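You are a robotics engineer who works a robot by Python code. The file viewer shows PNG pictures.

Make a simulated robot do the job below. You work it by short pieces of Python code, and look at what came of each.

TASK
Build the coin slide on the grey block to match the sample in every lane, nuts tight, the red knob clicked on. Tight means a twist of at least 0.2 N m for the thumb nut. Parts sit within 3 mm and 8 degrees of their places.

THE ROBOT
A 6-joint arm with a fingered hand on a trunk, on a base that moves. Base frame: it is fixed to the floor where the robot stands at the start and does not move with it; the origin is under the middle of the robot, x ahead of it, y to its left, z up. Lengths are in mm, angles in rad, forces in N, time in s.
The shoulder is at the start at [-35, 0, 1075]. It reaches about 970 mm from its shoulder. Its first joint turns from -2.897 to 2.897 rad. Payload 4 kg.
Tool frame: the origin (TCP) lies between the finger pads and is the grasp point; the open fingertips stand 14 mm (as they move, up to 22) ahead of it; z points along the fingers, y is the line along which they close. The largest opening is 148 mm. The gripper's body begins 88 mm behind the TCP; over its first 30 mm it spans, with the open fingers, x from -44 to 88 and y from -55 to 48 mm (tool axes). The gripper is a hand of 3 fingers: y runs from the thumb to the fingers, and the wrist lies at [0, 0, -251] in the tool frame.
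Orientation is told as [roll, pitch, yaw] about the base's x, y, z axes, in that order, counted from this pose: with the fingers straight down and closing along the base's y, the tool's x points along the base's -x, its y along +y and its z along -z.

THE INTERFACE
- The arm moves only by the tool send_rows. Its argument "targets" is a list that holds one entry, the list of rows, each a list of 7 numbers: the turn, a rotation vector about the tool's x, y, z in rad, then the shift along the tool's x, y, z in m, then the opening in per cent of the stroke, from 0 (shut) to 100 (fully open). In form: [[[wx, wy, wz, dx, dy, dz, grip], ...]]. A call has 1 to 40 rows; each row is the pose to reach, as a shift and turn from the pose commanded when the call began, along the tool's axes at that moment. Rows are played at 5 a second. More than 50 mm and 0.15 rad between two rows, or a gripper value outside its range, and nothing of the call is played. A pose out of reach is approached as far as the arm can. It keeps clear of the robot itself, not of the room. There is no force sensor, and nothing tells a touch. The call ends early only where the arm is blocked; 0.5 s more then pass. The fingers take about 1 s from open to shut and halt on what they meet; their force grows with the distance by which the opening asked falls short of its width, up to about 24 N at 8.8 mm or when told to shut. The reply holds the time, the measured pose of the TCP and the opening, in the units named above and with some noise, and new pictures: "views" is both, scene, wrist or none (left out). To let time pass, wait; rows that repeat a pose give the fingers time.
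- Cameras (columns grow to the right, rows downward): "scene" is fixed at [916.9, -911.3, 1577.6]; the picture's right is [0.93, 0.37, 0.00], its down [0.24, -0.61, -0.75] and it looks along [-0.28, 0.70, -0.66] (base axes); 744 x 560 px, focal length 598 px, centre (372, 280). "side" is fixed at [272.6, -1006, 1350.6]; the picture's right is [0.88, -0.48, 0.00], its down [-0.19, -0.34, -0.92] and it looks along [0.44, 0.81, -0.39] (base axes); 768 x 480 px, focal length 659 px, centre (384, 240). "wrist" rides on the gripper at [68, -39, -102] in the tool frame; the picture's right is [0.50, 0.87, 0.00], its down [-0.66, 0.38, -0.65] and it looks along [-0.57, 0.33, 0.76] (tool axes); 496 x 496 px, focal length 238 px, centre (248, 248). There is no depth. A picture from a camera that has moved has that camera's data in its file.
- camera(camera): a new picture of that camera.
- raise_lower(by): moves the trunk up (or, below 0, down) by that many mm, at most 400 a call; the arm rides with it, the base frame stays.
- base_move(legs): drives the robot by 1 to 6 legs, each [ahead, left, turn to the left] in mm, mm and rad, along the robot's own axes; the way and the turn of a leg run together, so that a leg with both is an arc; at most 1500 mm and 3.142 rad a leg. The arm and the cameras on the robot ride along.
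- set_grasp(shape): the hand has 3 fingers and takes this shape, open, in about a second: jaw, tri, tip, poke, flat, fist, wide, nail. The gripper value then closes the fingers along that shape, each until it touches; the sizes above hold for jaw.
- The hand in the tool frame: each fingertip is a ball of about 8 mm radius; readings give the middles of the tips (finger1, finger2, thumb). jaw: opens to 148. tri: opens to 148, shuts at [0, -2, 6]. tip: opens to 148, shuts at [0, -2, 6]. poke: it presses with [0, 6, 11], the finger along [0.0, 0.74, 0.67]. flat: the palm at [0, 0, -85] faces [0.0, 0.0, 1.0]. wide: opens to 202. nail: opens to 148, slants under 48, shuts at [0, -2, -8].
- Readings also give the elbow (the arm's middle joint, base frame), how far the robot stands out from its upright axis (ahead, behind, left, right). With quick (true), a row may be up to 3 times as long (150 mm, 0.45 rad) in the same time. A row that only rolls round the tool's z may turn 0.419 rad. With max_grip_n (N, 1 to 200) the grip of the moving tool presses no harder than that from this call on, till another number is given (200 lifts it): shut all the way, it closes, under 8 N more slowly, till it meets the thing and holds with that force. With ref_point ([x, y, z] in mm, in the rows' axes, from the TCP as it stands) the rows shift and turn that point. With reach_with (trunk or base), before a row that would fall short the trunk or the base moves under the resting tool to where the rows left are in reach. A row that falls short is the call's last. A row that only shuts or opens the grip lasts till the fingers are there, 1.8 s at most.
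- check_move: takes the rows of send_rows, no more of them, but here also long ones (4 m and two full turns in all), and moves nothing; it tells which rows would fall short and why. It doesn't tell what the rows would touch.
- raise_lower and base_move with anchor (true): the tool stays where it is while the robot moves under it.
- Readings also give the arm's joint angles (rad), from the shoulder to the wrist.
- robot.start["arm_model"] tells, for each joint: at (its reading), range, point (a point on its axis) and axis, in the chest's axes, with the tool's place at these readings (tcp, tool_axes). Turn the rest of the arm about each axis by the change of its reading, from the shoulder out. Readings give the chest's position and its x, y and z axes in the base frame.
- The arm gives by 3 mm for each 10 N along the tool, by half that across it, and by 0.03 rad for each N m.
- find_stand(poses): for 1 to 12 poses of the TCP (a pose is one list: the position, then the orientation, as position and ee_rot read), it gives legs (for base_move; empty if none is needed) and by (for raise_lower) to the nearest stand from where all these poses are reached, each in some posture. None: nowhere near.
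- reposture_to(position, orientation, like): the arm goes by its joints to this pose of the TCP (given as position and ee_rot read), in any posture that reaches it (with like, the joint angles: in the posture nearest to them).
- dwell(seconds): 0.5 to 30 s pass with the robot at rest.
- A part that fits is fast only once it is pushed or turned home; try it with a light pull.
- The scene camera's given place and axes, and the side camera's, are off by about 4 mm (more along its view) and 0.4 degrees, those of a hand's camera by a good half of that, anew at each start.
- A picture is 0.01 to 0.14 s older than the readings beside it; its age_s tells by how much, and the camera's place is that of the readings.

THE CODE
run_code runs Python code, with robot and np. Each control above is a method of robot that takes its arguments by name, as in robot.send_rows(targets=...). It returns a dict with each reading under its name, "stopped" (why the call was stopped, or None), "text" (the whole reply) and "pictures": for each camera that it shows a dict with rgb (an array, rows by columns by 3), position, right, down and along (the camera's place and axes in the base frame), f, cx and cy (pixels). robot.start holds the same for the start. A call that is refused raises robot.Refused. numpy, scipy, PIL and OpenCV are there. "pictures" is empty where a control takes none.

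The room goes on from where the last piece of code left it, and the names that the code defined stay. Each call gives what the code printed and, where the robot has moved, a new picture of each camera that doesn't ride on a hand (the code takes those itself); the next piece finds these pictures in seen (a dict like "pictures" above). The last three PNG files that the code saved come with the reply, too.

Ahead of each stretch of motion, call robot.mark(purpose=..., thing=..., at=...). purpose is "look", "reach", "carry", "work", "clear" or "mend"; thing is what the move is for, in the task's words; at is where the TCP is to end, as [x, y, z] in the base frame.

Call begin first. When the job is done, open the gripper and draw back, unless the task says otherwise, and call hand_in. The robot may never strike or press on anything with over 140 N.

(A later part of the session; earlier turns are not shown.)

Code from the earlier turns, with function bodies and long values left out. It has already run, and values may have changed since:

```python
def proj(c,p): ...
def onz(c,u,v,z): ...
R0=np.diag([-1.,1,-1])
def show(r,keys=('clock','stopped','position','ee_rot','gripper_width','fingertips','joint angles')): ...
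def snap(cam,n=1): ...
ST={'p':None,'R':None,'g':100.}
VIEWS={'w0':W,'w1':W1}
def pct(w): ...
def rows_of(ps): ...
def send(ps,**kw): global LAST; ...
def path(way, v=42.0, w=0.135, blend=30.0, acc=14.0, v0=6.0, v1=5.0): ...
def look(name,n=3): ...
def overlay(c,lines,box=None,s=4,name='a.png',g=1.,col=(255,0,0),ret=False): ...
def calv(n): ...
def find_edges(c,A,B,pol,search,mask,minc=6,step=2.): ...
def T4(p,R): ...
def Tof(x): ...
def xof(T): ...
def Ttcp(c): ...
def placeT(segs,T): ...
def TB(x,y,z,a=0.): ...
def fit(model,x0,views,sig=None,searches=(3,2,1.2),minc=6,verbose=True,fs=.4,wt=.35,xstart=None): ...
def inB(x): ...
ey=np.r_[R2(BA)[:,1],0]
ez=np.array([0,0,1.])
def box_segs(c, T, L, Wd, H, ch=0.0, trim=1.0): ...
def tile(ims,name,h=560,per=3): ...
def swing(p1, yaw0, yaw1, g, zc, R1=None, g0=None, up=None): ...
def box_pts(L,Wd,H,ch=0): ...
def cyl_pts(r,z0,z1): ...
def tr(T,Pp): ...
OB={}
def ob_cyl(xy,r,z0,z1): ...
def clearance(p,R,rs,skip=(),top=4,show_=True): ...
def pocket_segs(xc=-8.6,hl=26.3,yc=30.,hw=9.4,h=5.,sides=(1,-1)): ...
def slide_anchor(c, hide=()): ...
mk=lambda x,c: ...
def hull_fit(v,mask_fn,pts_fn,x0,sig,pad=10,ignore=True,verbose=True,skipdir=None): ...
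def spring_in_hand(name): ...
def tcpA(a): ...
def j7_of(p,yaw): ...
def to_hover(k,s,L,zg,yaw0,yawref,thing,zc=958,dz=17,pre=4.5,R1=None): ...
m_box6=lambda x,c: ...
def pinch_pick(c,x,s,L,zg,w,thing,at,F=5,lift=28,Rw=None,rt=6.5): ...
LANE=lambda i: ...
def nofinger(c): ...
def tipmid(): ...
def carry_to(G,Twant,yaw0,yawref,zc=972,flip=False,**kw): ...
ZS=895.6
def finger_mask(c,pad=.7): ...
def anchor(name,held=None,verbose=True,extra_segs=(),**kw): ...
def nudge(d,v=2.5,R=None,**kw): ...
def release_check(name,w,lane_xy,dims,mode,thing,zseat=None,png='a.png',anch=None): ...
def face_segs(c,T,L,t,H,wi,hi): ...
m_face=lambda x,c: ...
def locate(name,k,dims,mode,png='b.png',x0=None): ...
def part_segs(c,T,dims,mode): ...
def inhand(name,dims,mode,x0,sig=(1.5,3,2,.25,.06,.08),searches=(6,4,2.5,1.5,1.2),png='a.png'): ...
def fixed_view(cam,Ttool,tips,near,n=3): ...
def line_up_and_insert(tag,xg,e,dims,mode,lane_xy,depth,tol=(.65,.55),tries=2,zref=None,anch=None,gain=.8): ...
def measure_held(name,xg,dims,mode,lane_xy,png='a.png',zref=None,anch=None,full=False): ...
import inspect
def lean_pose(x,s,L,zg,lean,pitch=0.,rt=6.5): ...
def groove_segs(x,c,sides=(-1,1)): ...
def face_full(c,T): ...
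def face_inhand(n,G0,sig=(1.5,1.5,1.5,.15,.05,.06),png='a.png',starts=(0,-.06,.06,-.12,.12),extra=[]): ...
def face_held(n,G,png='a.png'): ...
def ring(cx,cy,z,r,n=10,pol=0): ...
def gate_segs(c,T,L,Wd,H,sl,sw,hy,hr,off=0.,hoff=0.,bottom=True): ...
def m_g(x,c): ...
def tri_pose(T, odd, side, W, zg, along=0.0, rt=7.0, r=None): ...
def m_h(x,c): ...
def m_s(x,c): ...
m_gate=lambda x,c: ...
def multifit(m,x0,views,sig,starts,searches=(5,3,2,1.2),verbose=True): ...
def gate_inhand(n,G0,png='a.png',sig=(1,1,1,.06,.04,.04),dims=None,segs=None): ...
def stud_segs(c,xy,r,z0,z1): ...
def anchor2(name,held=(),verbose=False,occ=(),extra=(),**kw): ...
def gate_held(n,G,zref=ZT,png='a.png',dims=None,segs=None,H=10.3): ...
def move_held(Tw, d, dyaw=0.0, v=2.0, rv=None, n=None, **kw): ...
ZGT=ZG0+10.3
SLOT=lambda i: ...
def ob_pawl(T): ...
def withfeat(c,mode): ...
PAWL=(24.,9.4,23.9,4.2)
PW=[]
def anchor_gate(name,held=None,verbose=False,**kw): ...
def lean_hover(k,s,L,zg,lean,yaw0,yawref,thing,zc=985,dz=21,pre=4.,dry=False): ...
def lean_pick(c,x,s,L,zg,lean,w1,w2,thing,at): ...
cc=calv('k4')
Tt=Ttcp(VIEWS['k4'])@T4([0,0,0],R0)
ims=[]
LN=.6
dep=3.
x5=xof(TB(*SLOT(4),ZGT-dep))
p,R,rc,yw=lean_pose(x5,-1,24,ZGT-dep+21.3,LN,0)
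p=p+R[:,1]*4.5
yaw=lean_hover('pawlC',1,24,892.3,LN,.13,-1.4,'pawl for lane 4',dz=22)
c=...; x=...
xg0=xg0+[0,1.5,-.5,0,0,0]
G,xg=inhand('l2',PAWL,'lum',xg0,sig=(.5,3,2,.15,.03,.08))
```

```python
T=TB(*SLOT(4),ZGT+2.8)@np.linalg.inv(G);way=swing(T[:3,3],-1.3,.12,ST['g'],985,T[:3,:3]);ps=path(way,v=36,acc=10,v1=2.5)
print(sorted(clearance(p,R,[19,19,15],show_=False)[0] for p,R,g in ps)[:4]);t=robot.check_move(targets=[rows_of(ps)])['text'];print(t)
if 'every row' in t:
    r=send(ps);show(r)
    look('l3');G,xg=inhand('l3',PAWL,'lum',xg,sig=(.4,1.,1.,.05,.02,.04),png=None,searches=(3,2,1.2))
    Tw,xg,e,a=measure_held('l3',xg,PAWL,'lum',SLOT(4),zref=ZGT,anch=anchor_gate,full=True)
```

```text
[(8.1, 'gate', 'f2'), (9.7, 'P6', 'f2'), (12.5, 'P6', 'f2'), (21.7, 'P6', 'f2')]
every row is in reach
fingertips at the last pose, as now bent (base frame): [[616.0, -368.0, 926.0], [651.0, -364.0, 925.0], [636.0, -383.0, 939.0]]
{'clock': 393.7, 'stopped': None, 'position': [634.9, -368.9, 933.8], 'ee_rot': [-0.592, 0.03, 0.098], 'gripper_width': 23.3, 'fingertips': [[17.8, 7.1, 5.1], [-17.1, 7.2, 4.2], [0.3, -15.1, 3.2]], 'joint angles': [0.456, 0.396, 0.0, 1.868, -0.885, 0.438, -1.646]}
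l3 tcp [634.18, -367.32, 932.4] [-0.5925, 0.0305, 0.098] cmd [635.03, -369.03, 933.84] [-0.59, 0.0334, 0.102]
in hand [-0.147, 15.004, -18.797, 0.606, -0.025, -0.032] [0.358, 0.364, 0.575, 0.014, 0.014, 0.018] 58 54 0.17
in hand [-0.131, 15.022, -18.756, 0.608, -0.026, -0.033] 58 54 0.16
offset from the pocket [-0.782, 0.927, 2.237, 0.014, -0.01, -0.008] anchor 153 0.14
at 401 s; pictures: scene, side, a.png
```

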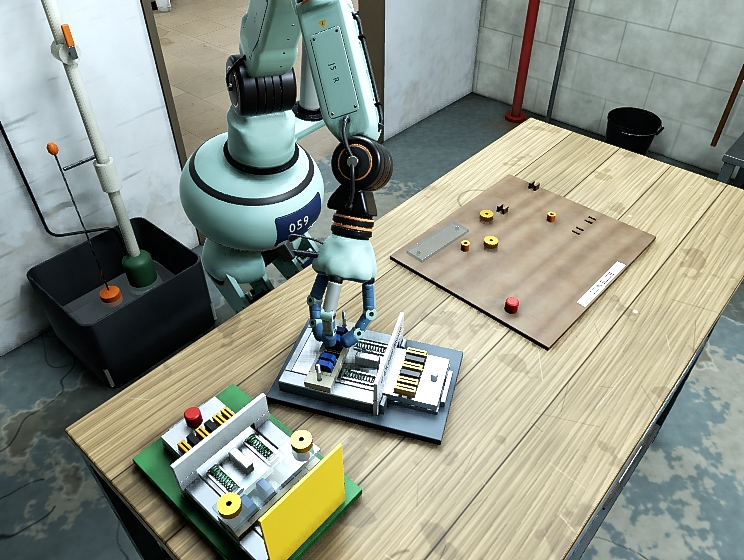

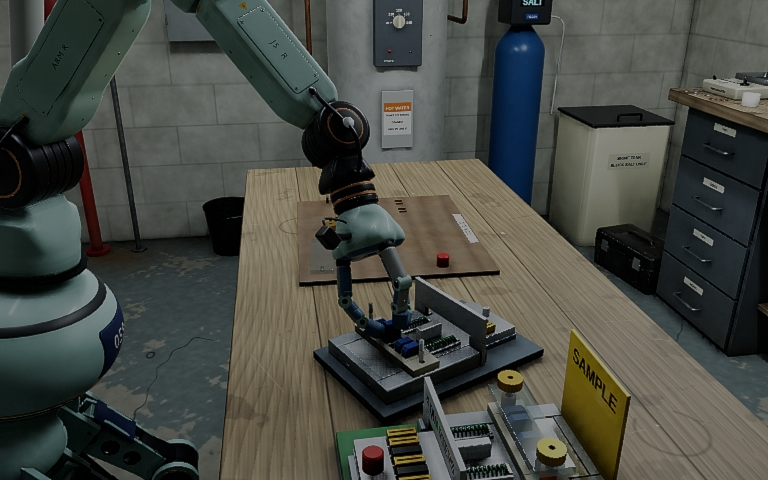

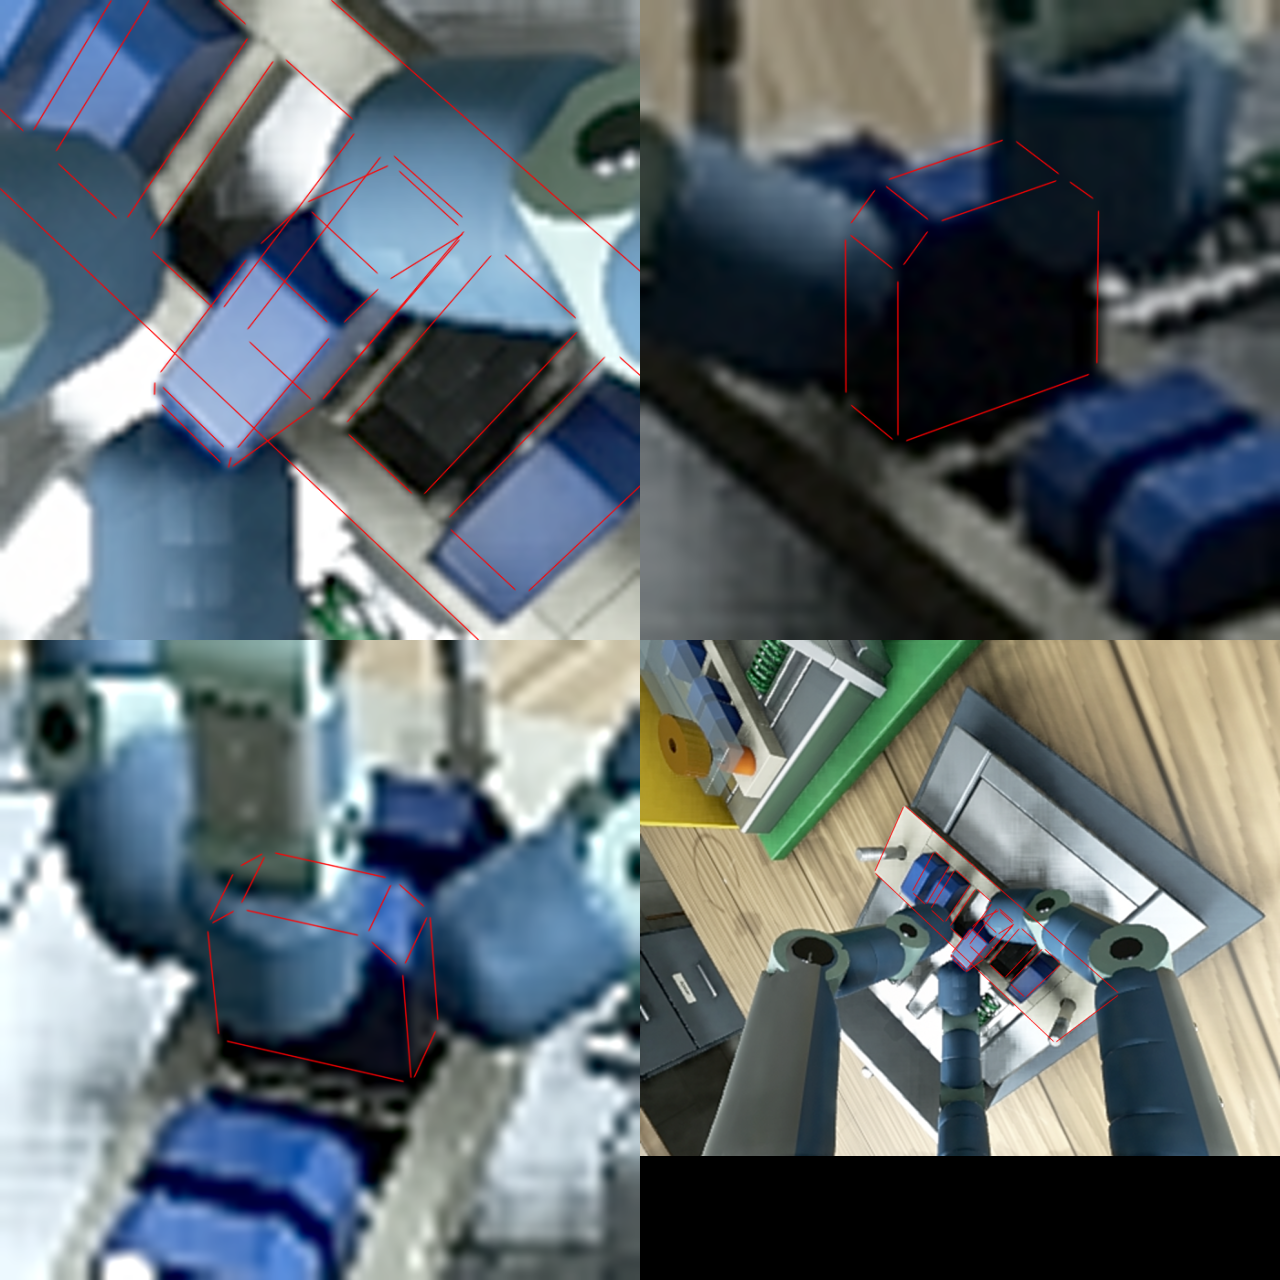

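```python
xg,e,ok=line_up_and_insert('l4',xg,e,PAWL,'lum',SLOT(4),4.,tol=(.6,.45),gain=.9,tries=3,zref=ZGT,anch=anchor_gate);print(ok)
```

```text
l4_0 tcp [634.01, -369.49, 931.82] [-0.593, 0.0288, 0.1005] cmd [635.8, -369.79, 932.7] [-0.59, 0.0334, 0.102]
in hand [-0.129, 15.048, -18.741, 0.608, -0.026, -0.033] 58 54 0.14
offset from the pocket [-0.484, -0.164, 1.156, 0.015, -0.012, -0.007] anchor 146 0.16
{'position': [635.7, -369.9, 928.2], 'fingertips': [[17.8, 7.1, 5.1], [-17.1, 7.2, 4.2], [0.3, -15.1, 3.2]]}
l4_in tcp [637.18, -368.86, 927.3] [-0.5915, 0.0296, 0.0988] cmd [636.04, -369.69, 927.54] [-0.59, 0.0334, 0.102]
in hand [-0.116, 15.115, -18.703, 0.609, -0.025, -0.035] 60 57 0.14
offset from the pocket [0.674, 0.083, -3.413, 0.018, -0.01, -0.01] anchor 144 0.18
True
at 418 s; pictures: scene, side, a.png
```

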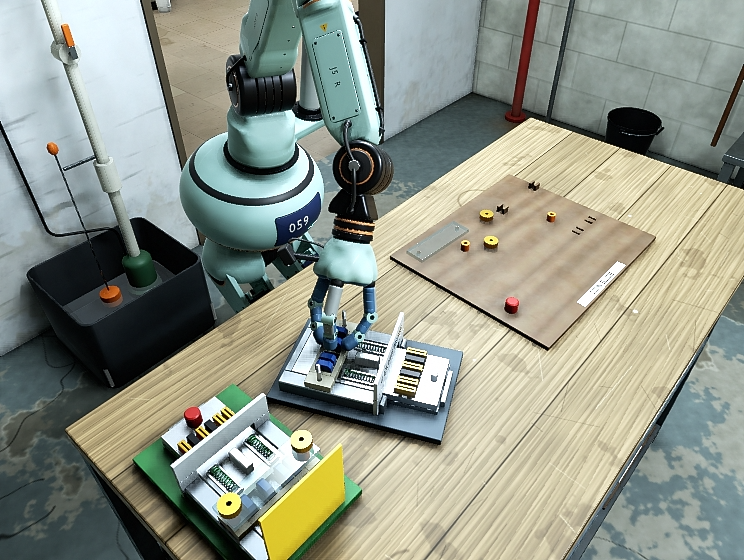

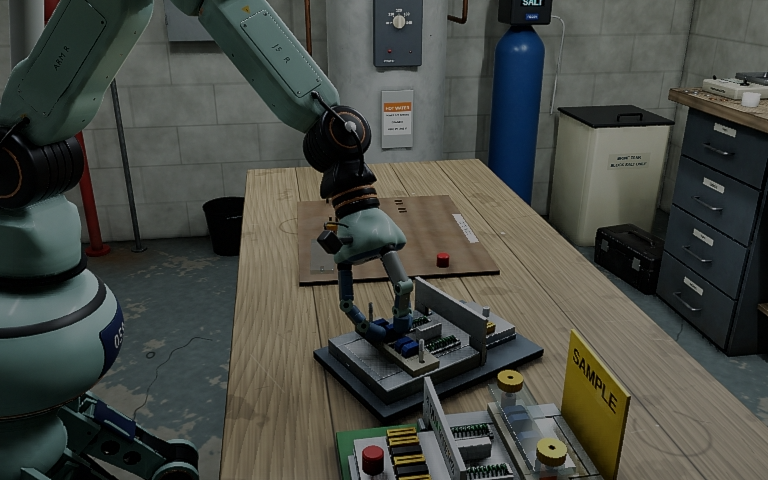

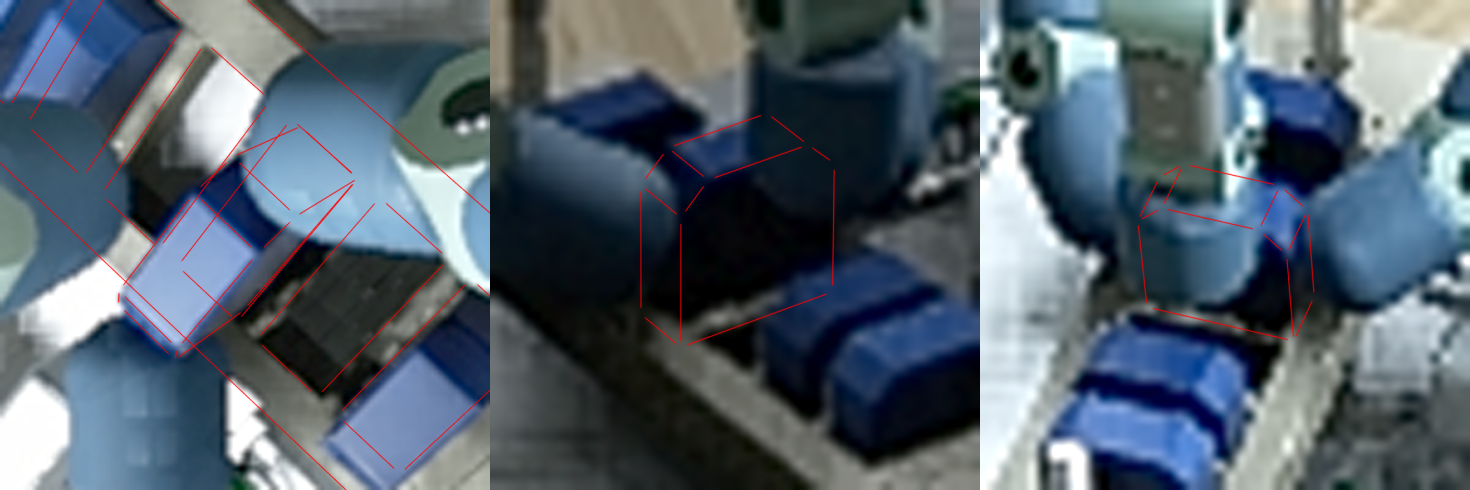

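```python
r=release_check('l5',29,SLOT(4),PAWL,'lum','pawl in lane 4',zseat=ZS,anch=anchor_gate)
PW.append(TB(*SLOT(4),ZS));OB['P4']=ob_pawl(PW[-1])
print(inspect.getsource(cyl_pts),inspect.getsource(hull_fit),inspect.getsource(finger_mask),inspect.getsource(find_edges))
```

```text
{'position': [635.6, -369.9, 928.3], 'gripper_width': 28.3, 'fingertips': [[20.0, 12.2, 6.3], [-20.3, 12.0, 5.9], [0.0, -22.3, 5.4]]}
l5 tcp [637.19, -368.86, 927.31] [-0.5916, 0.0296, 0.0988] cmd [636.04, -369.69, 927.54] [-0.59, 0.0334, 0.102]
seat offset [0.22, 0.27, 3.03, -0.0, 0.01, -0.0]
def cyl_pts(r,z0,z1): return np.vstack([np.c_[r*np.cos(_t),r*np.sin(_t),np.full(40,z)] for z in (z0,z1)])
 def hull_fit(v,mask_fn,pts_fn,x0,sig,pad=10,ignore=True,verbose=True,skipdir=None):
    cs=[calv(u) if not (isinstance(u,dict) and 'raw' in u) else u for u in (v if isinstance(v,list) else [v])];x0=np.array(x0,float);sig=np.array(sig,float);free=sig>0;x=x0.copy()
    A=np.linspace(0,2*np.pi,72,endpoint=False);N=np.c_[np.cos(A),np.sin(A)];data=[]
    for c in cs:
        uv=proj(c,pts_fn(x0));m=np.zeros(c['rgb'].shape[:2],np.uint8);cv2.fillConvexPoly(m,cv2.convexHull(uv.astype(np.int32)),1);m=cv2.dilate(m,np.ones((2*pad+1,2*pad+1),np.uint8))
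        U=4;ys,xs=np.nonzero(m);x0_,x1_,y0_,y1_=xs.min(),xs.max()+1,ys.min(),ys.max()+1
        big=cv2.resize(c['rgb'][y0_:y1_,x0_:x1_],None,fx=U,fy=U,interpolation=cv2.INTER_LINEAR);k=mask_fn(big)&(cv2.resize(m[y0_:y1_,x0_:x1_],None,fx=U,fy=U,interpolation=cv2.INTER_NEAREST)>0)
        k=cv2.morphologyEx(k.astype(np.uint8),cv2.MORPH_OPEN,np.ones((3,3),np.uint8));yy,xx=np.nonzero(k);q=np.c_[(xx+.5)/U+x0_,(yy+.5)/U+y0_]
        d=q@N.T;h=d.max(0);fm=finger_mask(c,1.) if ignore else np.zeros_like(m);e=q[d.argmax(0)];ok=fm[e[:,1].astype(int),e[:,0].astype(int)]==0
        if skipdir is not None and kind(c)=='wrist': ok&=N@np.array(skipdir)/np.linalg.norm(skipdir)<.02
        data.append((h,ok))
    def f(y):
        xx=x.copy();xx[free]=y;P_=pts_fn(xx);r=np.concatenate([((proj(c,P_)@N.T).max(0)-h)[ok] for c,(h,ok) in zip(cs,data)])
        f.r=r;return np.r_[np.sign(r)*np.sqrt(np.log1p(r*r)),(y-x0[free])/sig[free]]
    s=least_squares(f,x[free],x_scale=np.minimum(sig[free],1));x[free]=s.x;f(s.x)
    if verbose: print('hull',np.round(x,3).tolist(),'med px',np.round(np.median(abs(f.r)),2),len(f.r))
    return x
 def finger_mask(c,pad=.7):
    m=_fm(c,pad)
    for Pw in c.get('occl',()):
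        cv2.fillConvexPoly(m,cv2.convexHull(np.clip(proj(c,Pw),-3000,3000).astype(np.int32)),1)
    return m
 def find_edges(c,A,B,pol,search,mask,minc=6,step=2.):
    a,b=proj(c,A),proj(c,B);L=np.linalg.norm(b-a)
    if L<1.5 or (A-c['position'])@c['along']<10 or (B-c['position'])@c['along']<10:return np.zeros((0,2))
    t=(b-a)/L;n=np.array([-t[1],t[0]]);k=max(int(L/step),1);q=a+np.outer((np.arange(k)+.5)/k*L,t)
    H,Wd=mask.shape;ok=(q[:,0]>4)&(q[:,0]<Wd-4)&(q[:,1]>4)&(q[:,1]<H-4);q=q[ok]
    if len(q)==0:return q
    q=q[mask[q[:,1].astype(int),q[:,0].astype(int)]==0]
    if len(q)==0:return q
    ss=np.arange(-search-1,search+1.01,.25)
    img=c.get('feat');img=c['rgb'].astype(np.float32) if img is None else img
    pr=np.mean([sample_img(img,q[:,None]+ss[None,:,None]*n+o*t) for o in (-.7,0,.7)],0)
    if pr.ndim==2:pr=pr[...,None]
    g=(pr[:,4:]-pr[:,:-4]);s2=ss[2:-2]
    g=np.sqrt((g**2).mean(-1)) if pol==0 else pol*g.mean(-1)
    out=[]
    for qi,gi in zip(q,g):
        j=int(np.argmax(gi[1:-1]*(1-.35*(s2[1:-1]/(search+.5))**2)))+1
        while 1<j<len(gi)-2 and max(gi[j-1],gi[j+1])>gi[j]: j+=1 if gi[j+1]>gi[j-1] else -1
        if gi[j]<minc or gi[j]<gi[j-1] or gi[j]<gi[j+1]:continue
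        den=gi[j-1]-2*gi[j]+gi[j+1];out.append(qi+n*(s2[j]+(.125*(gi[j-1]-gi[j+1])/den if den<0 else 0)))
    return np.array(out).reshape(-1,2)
at 420 s; pictures: scene, side, a.png
```

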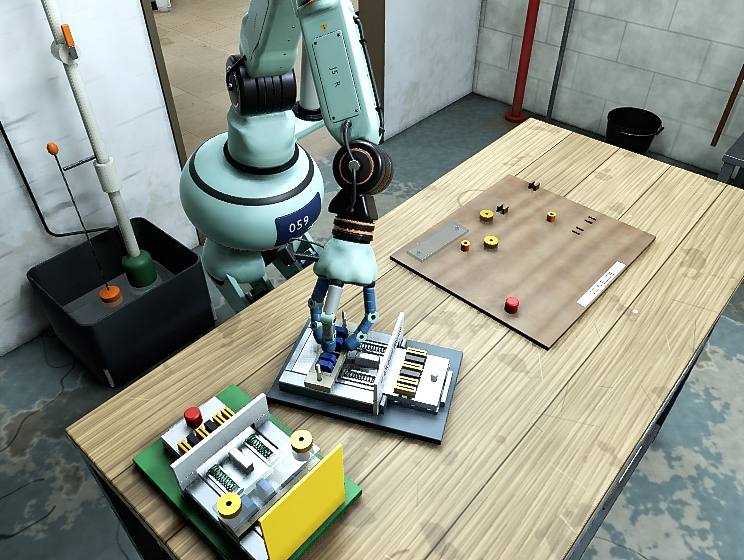

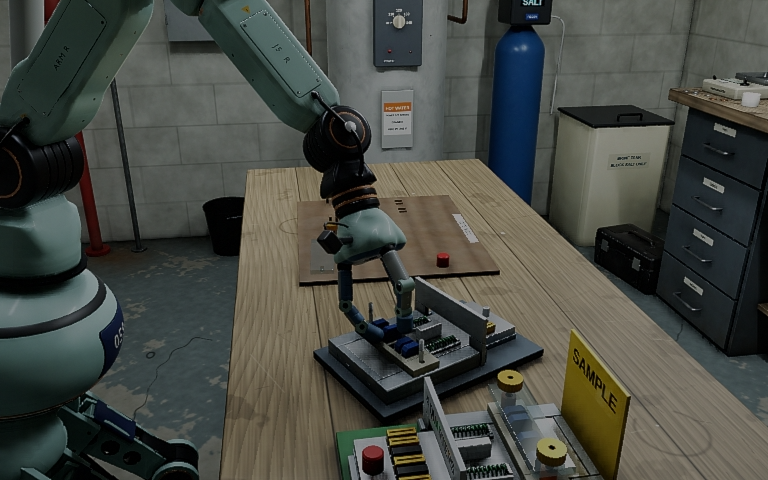

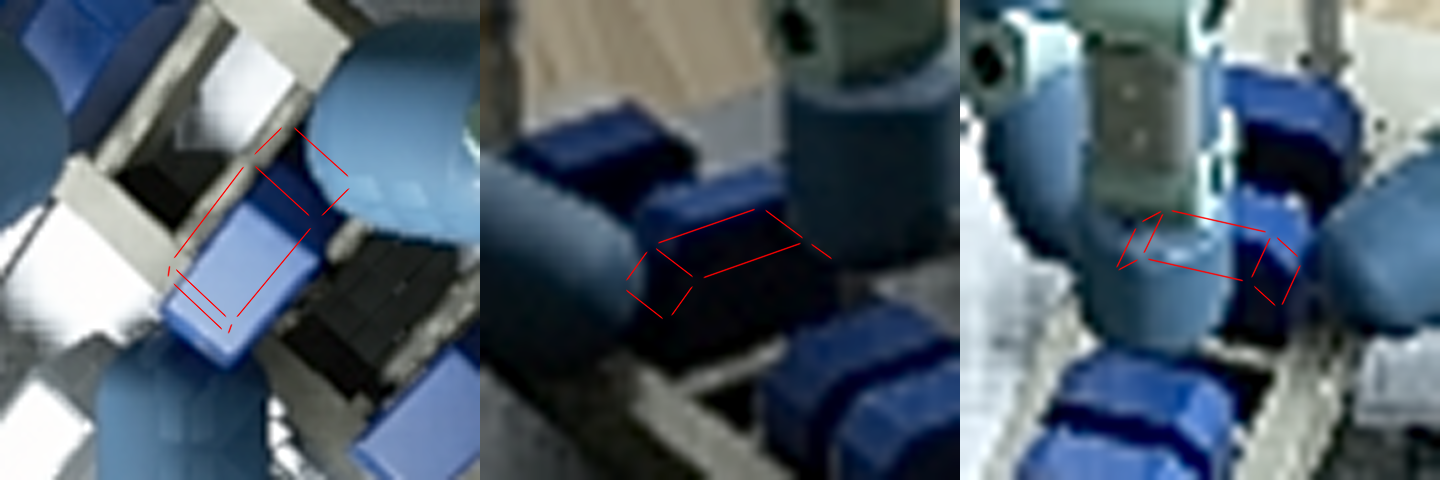

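```python
PW.pop();del OB['P4']
def pawl_pose(n,x0,starts,png='a.png'):
    T0=TB(*SLOT(4),ZGT);a=anchor_gate(n,held=tr(T0,box_pts(27,18,24)+[0,2,-1]));aw=withfeat(nofinger(a),'lum')
    fx=[calv(snap(k,4)) for k in ('side','scene')]
    top=lambda x,c:[(P,Q,p if min(P[2],Q[2])>ZGT+5 else None) for P,Q,p in box_segs(c,T0@Tof(x),*PAWL)]
    x=multifit(top,x0,[aw],[.7,1.,3,.2,.04,.04],starts,searches=(4,2.5,1.5,1.2))
    ims=[]
    for k in [a]+fx:
        u,v=proj(k,tr(T0,[[0,0,12]])[0]);h=45 if k is a else 22
        ims.append(overlay(k,[[P,Q] for P,Q,p in box_segs(k,T0@Tof(x),*PAWL) if p is not None],box=(u-h,v-h,u+h,v+h),s=600/2/h,ret=True,g=.7))
    tile(ims,png,h=600,per=3);print('tips in pawl frame',tr(np.linalg.inv(T0@Tof(x))@tcpA(a),VIEWS[n]['tips']).round(1).tolist());return x
xp=pawl_pose('l5',[0,0,-4,-.12,0,0],[[0,0,dz,dr,0,0] for dz in (-2,0,1.5) for dr in (-.1,0,.08)])
```

```text
fit [0.078, -0.074, -5.157, -0.14, 0.007, 0.009] sd [0.641, 0.938, 1.076, 0.041, 0.019, 0.025] 49 38 0.37
tips in pawl frame [[-19.0, 2.6, 14.6], [21.3, 2.6, 14.2], [1.3, -28.0, 30.0]]
at 420 s; pictures: a.png
```

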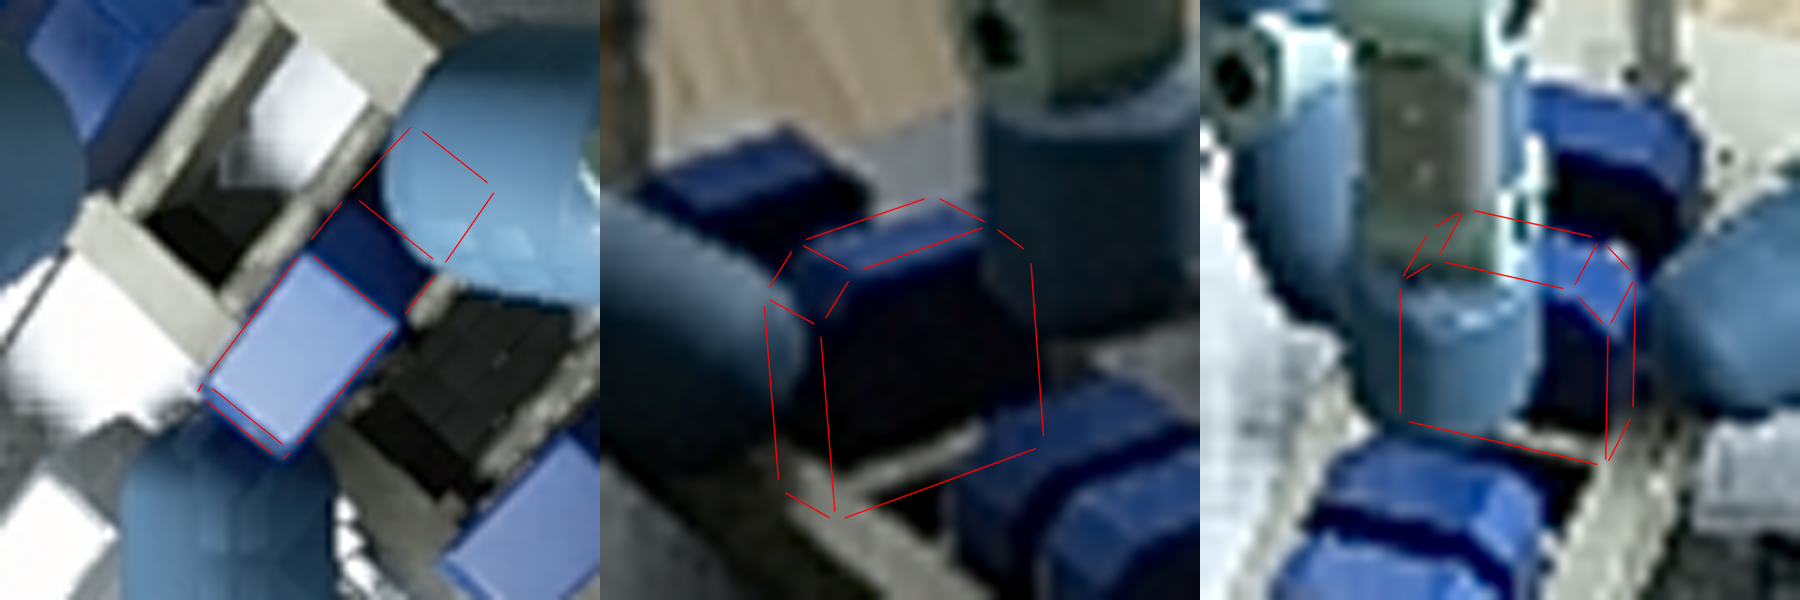

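```python
robot.mark(purpose='mend',thing='pawl in lane 4',at=(ST['p']-3.5*ey+[0,0,2.5]).round(1).tolist())
p0=ST['p'].copy();r=send([(p0+f*(-3.5*ey+2.5*ez),ST['R'],pct(w)) for f,w in ((.5,33),(1,37),(1,37),(1,37))]);show(r,('position','gripper_width','fingertips'))
look('l6');xp=pawl_pose('l6',[0,0,-8,-.05,0,0],[[0,0,dz,dr,0,0] for dz in (-3,0,3) for dr in (-.1,0,.05)])
```

```text
{'position': [635.2, -374.0, 929.4], 'gripper_width': 35.8, 'fingertips': [[23.9, 12.8, 6.3], [-23.5, 13.4, 6.2], [-0.2, -26.5, 5.8]]}
l6 tcp [634.69, -372.37, 930.33] [-0.5905, 0.0303, 0.0986] cmd [636.35, -373.18, 930.04] [-0.59, 0.0334, 0.102]
fit [-0.049, 0.118, -8.677, 0.012, -0.023, -0.015] sd [0.631, 0.916, 1.07, 0.039, 0.021, 0.023] 50 39 0.19
tips in pawl frame [[-22.9, 0.8, 20.7], [24.4, 2.3, 17.9], [3.0, -30.8, 42.0]]
at 421 s; pictures: scene, side, a.png
```

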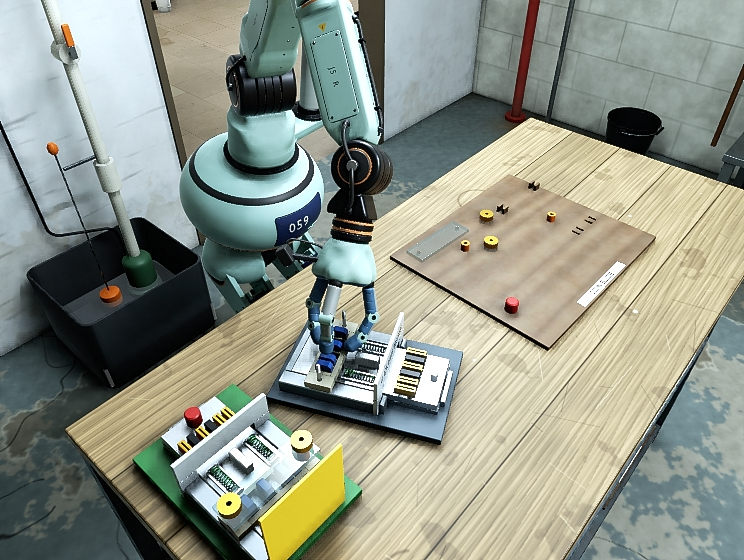

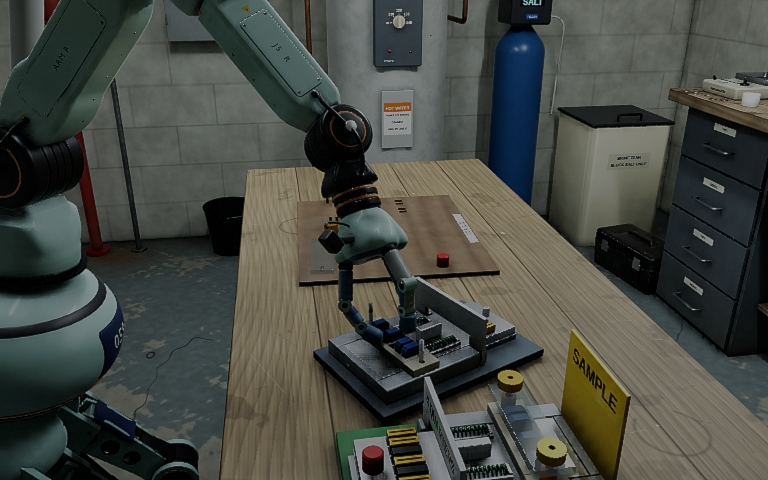

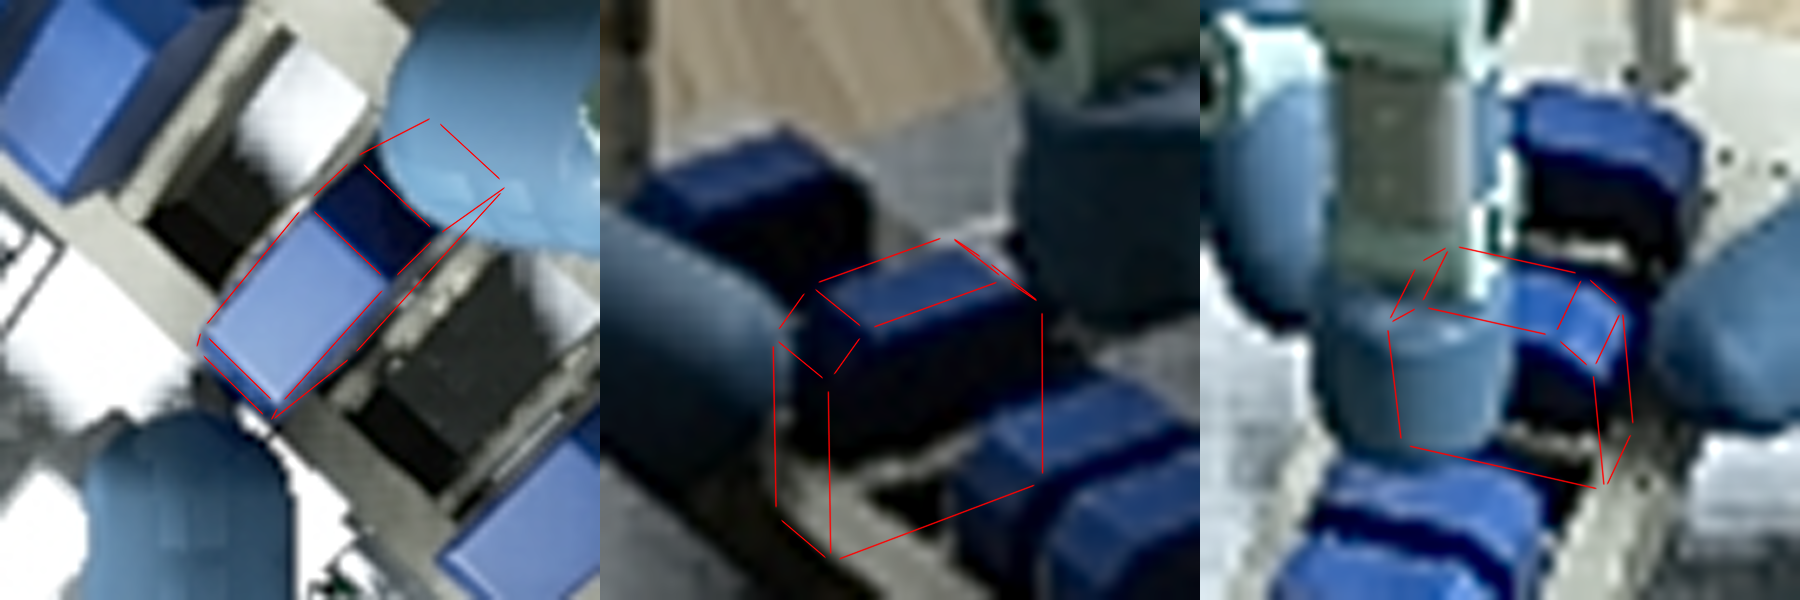

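```python
PW.append(TB(*SLOT(4),ZS));OB['P4']=ob_pawl(PW[-1])
def cover_segs(c,T,L,Wd,H,hy,hr):
    S_=[]
    for z in (0,H):
        S_+=[((-L/2+2,k*Wd/2,z),(L/2-2,k*Wd/2,z),0) for k in (-1,1)]+[((k*L/2,-Wd/2+2,z),(k*L/2,Wd/2-2,z),0) for k in (-1,1)]
        for k in (-1,1): S_+=ring(k*hy,0,z,hr/np.cos(np.pi/8)*.975,8,0 if z else None)
    return placeT(S_,T)
a=calv('k1');p1=onz(a,870/2.4,64/2.4,874);p2=onz(a,435/2.4,437/2.4,874);print(p1,p2,np.linalg.norm(p1-p2))
ctr=(p1+p2)/2;ang=np.arctan2(*(p1-p2)[1::-1])
vs=[calv(n) for n in ('k1','k2','a1','f1','i1')]
def m_c(x,c):
    i=[id(v) for v in vs].index(id(c));return cover_segs(c,Tof(x[:6]+np.r_[x[11+3*i:14+3*i],0,0,0]),*x[6:11])
xx=fit(m_c,np.r_[ctr[:2],870,0,0,ang,132,40,4,56,3.5,np.zeros(15)],vs,sig=[3,3,.3,0,0,.03,4,4,1.5,1,1]+[.7]*15,searches=(3,2.5,2,1.2),minc=4)
tile([overlay(c,[[P,Q] for P,Q,p in m_c(xx,c) if p is not None],s=3,ret=True) for c in vs[:4]],'a.png',h=700,per=2)
```

```text
[714.4  36.3 874. ] [667.7 -68.5 874. ] 114.7166377465614
fit [692.812, -16.01, 870.553, 0.0, 0.0, 1.151, 134.18, 41.524, 0.093, 57.317, 4.067, -0.787, 0.176, 0.689, 0.222, 0.263, 0.352, -0.59, 0.606, 0.211, 2.331, -0.89, 0.925, -1.081, -0.151, 0.835] sd [0.348, 0.382, 0.265, 0.0, 0.0, 0.001, 0.41, 0.128, 0.122, 0.213, 0.087, 0.343, 0.395, 0.376, 0.344, 0.394, 0.398, 0.355, 0.446, 0.406, 0.39, 0.631, 0.443, 0.587, 0.65, 0.509] n 1902 med px 0.16
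at 421 s; pictures: a.png
```

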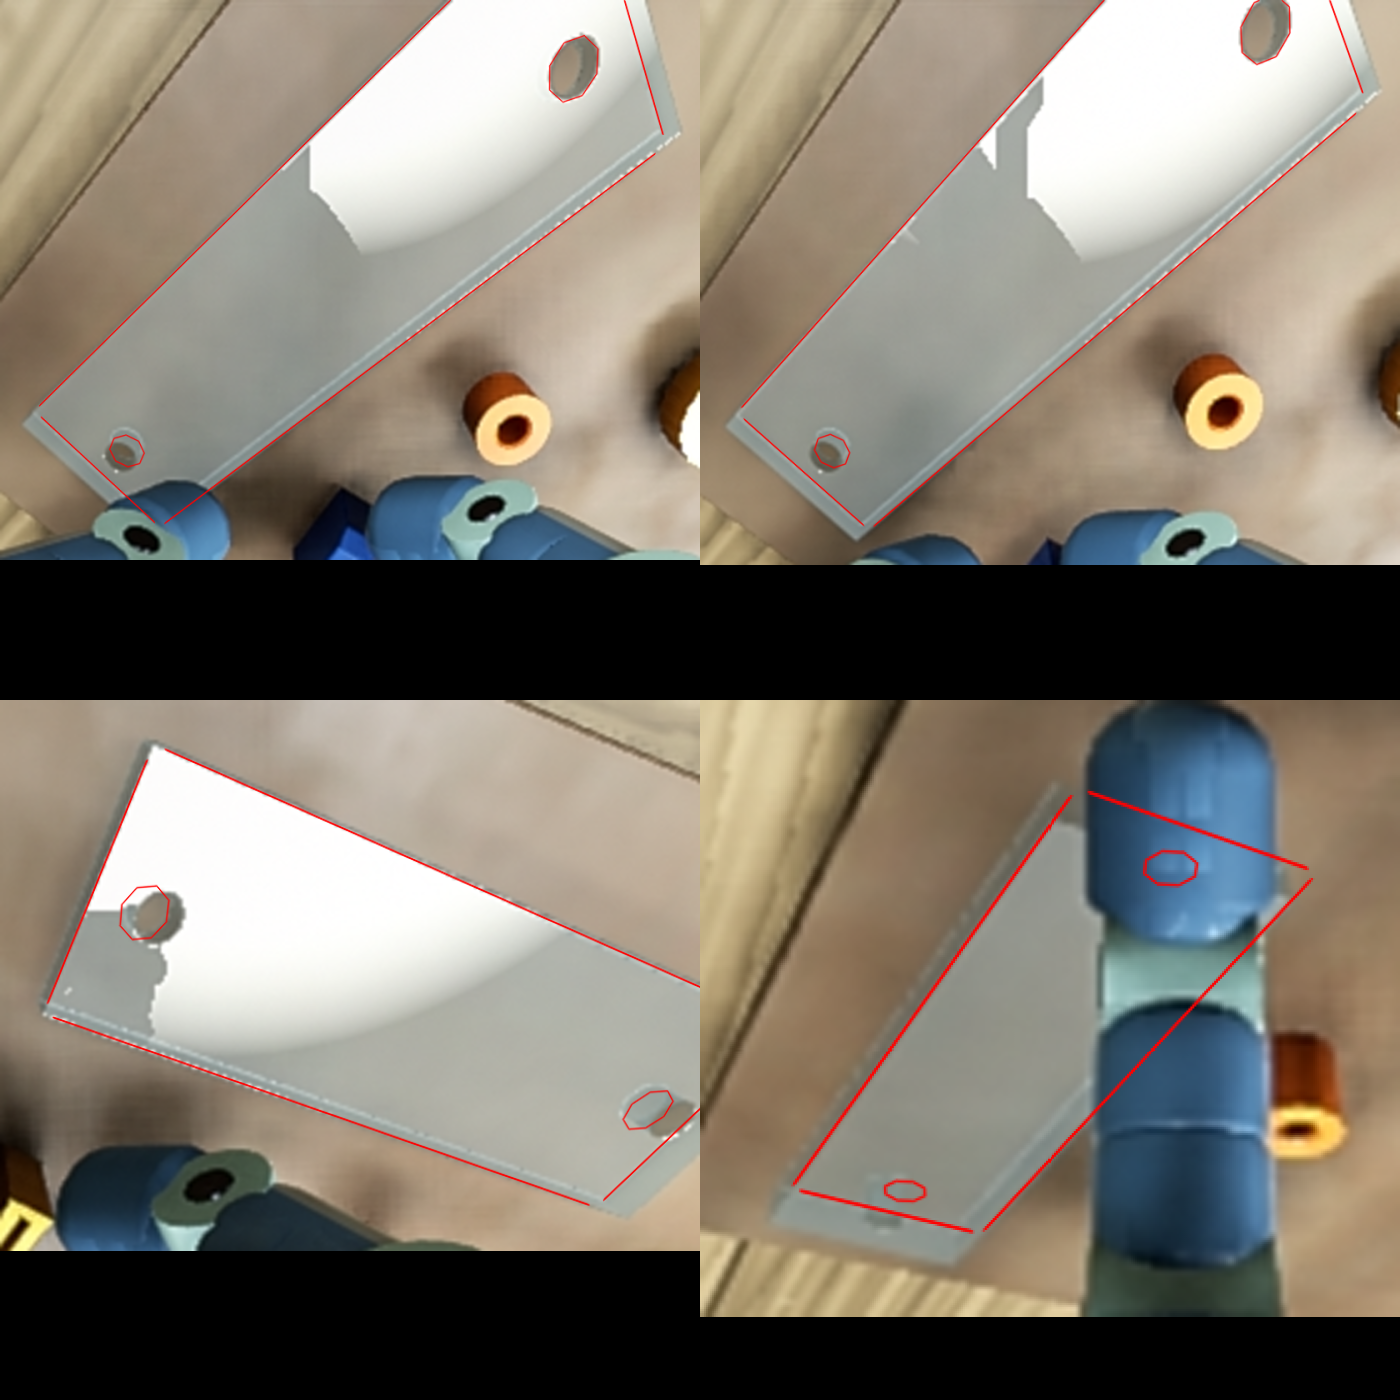

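```python
best=[]
for H0,z0 in ((4,870),(6,870),(5,872),(8,870)):
    x0=np.r_[692.8,-16,z0,0,0,1.151,132,40.5,H0,56,3.8,np.zeros(15)]
    x_=fit(m_c,x0,vs,sig=[3,3,1.,0,0,.03,3,2,1.,0.2,.5]+[.7]*15,searches=(2.5,2,1.5,1.2),minc=4,verbose=False);print(np.round(x_[:11],2).tolist(),fit.info['n'],fit.info['inl']);best.append((fit.info['inl'],x_))
xx=max(best,key=lambda b:b[0])[1]
tile([overlay(c,[[P,Q] for P,Q,p in m_c(xx,c)],s=3.5,ret=True) for c in vs[:4]],'a.png',h=800,per=2)
```

```text
[692.63, -15.91, 872.28, 0.0, 0.0, 1.15, 132.88, 41.1, 0.09, 56.15, 3.71] 1936 1752
[692.62, -15.91, 872.32, 0.0, 0.0, 1.15, 132.79, 41.07, 0.13, 56.17, 3.75] 1936 1754
[692.33, -16.46, 873.44, 0.0, 0.0, 1.15, 131.74, 40.75, 0.09, 56.14, 3.93] 1941 1773
[691.86, -16.21, 871.65, 0.0, 0.0, 1.15, 133.11, 41.31, 6.55, 55.98, 3.43] 1609 1160
at 421 s; pictures: a.png
```

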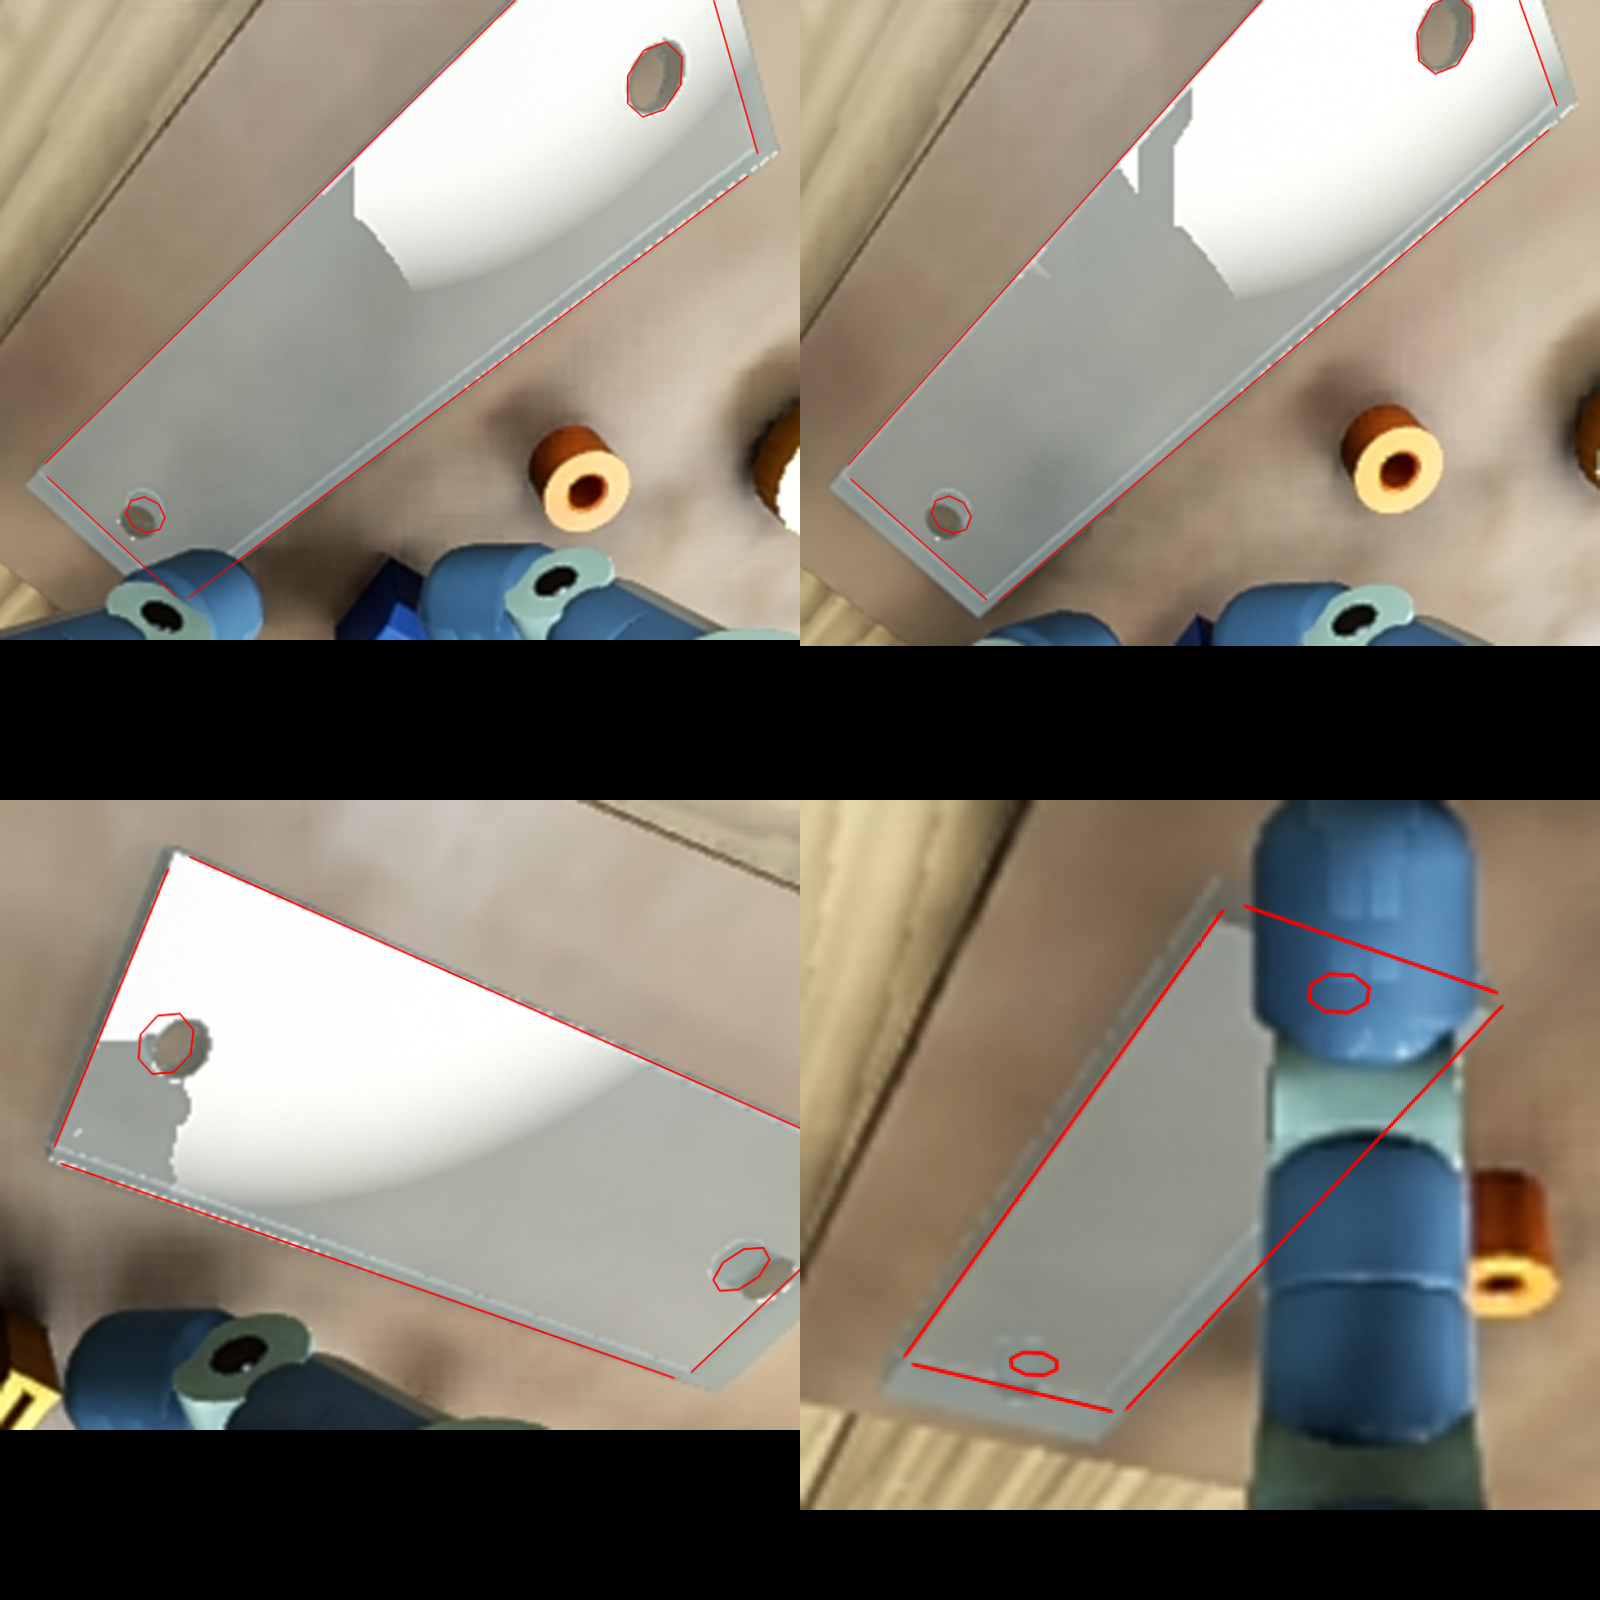

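```python
def cover_segs(c,T,L,Wd,H,hy,hr,inner=False,holes=True):
    o=np.linalg.inv(T)[:3]@np.r_[c['position'],1];S_=[]
    for k in (-1,1):
        for ax,half in ((1,Wd/2),(0,L/2)):
            facing=k*o[ax]>half
            for z in (0,H):
                P,Q=(((-L/2+2,k*half,z),(L/2-2,k*half,z)) if ax==1 else ((k*half,-Wd/2+2,z),(k*half,Wd/2-2,z)))
                outer=(z==0) if facing else (z==H);sep=abs(k*o[ax]-half)/abs(o[2])*H
                S_.append((P,Q,0 if (outer or (inner and sep>1.6)) else None))
        S_+=ring(k*hy,0,H,hr/np.cos(np.pi/8)*.975,8,0 if holes else None)
    return placeT(S_,T)
for inner in (False,True):
    def m_c(x,c):
        i=[id(v) for v in vs].index(id(c));return cover_segs(c,Tof(x[:6]+np.r_[x[11+3*i:14+3*i],0,0,0]),*x[6:11],inner=inner,holes=inner)
    if not inner:
        xx=fit(m_c,np.r_[692.3,-16,870,0,0,1.151,132,40,7,56,3.8,np.zeros(15)],vs,sig=[3,3,.3,0,0,.03,3,2,3.,0,0]+[.7]*15,searches=(5,4,2.5,1.5,1.2),minc=4)
    else:
        xx=fit(m_c,np.r_[xx[:2],870,xx[3:11],np.zeros(15)],vs,sig=[3,3,.3,0,0,.03,3,2,3.,1,1]+[.7]*15,searches=(1.5,1.2),minc=3,xstart=xx)
tile([overlay(c,[[P,Q] for P,Q,p in m_c(xx,c)],s=3.5,ret=True) for c in vs[:4]],'a.png',h=800,per=2)
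```

```text
fit [691.518, -16.456, 870.383, 0.0, 0.0, 1.151, 133.071, 39.264, 7.938, 56.0, 3.8, -1.197, -0.586, -0.56, 0.074, 0.132, 0.345, -0.354, 0.782, 1.036, 1.999, -0.943, 1.006, -0.566, 0.59, 0.257] sd [0.344, 0.356, 0.269, 0.0, 0.0, 0.001, 0.593, 0.182, 0.461, 0.0, 0.0, 0.344, 0.373, 0.393, 0.346, 0.405, 0.441, 0.373, 0.477, 0.41, 0.43, 0.642, 0.477, 0.565, 0.443, 0.554] n 887 med px 0.15
fit [691.524, -16.242, 870.377, 0.0, 0.0, 1.151, 133.876, 39.584, 7.122, 55.994, 3.845, -1.087, -0.917, -0.649, 0.434, 0.386, 0.151, -0.097, 0.907, 0.826, 1.263, -0.679, 0.876, -0.515, 0.315, 0.847] sd [0.34, 0.347, 0.26, 0.0, 0.0, 0.001, 0.39, 0.114, 0.141, 0.218, 0.097, 0.342, 0.355, 0.372, 0.341, 0.361, 0.392, 0.361, 0.431, 0.375, 0.434, 0.638, 0.468, 0.55, 0.4, 0.472] n 1518 med px 0.17
at 421 s; pictures: a.png
```

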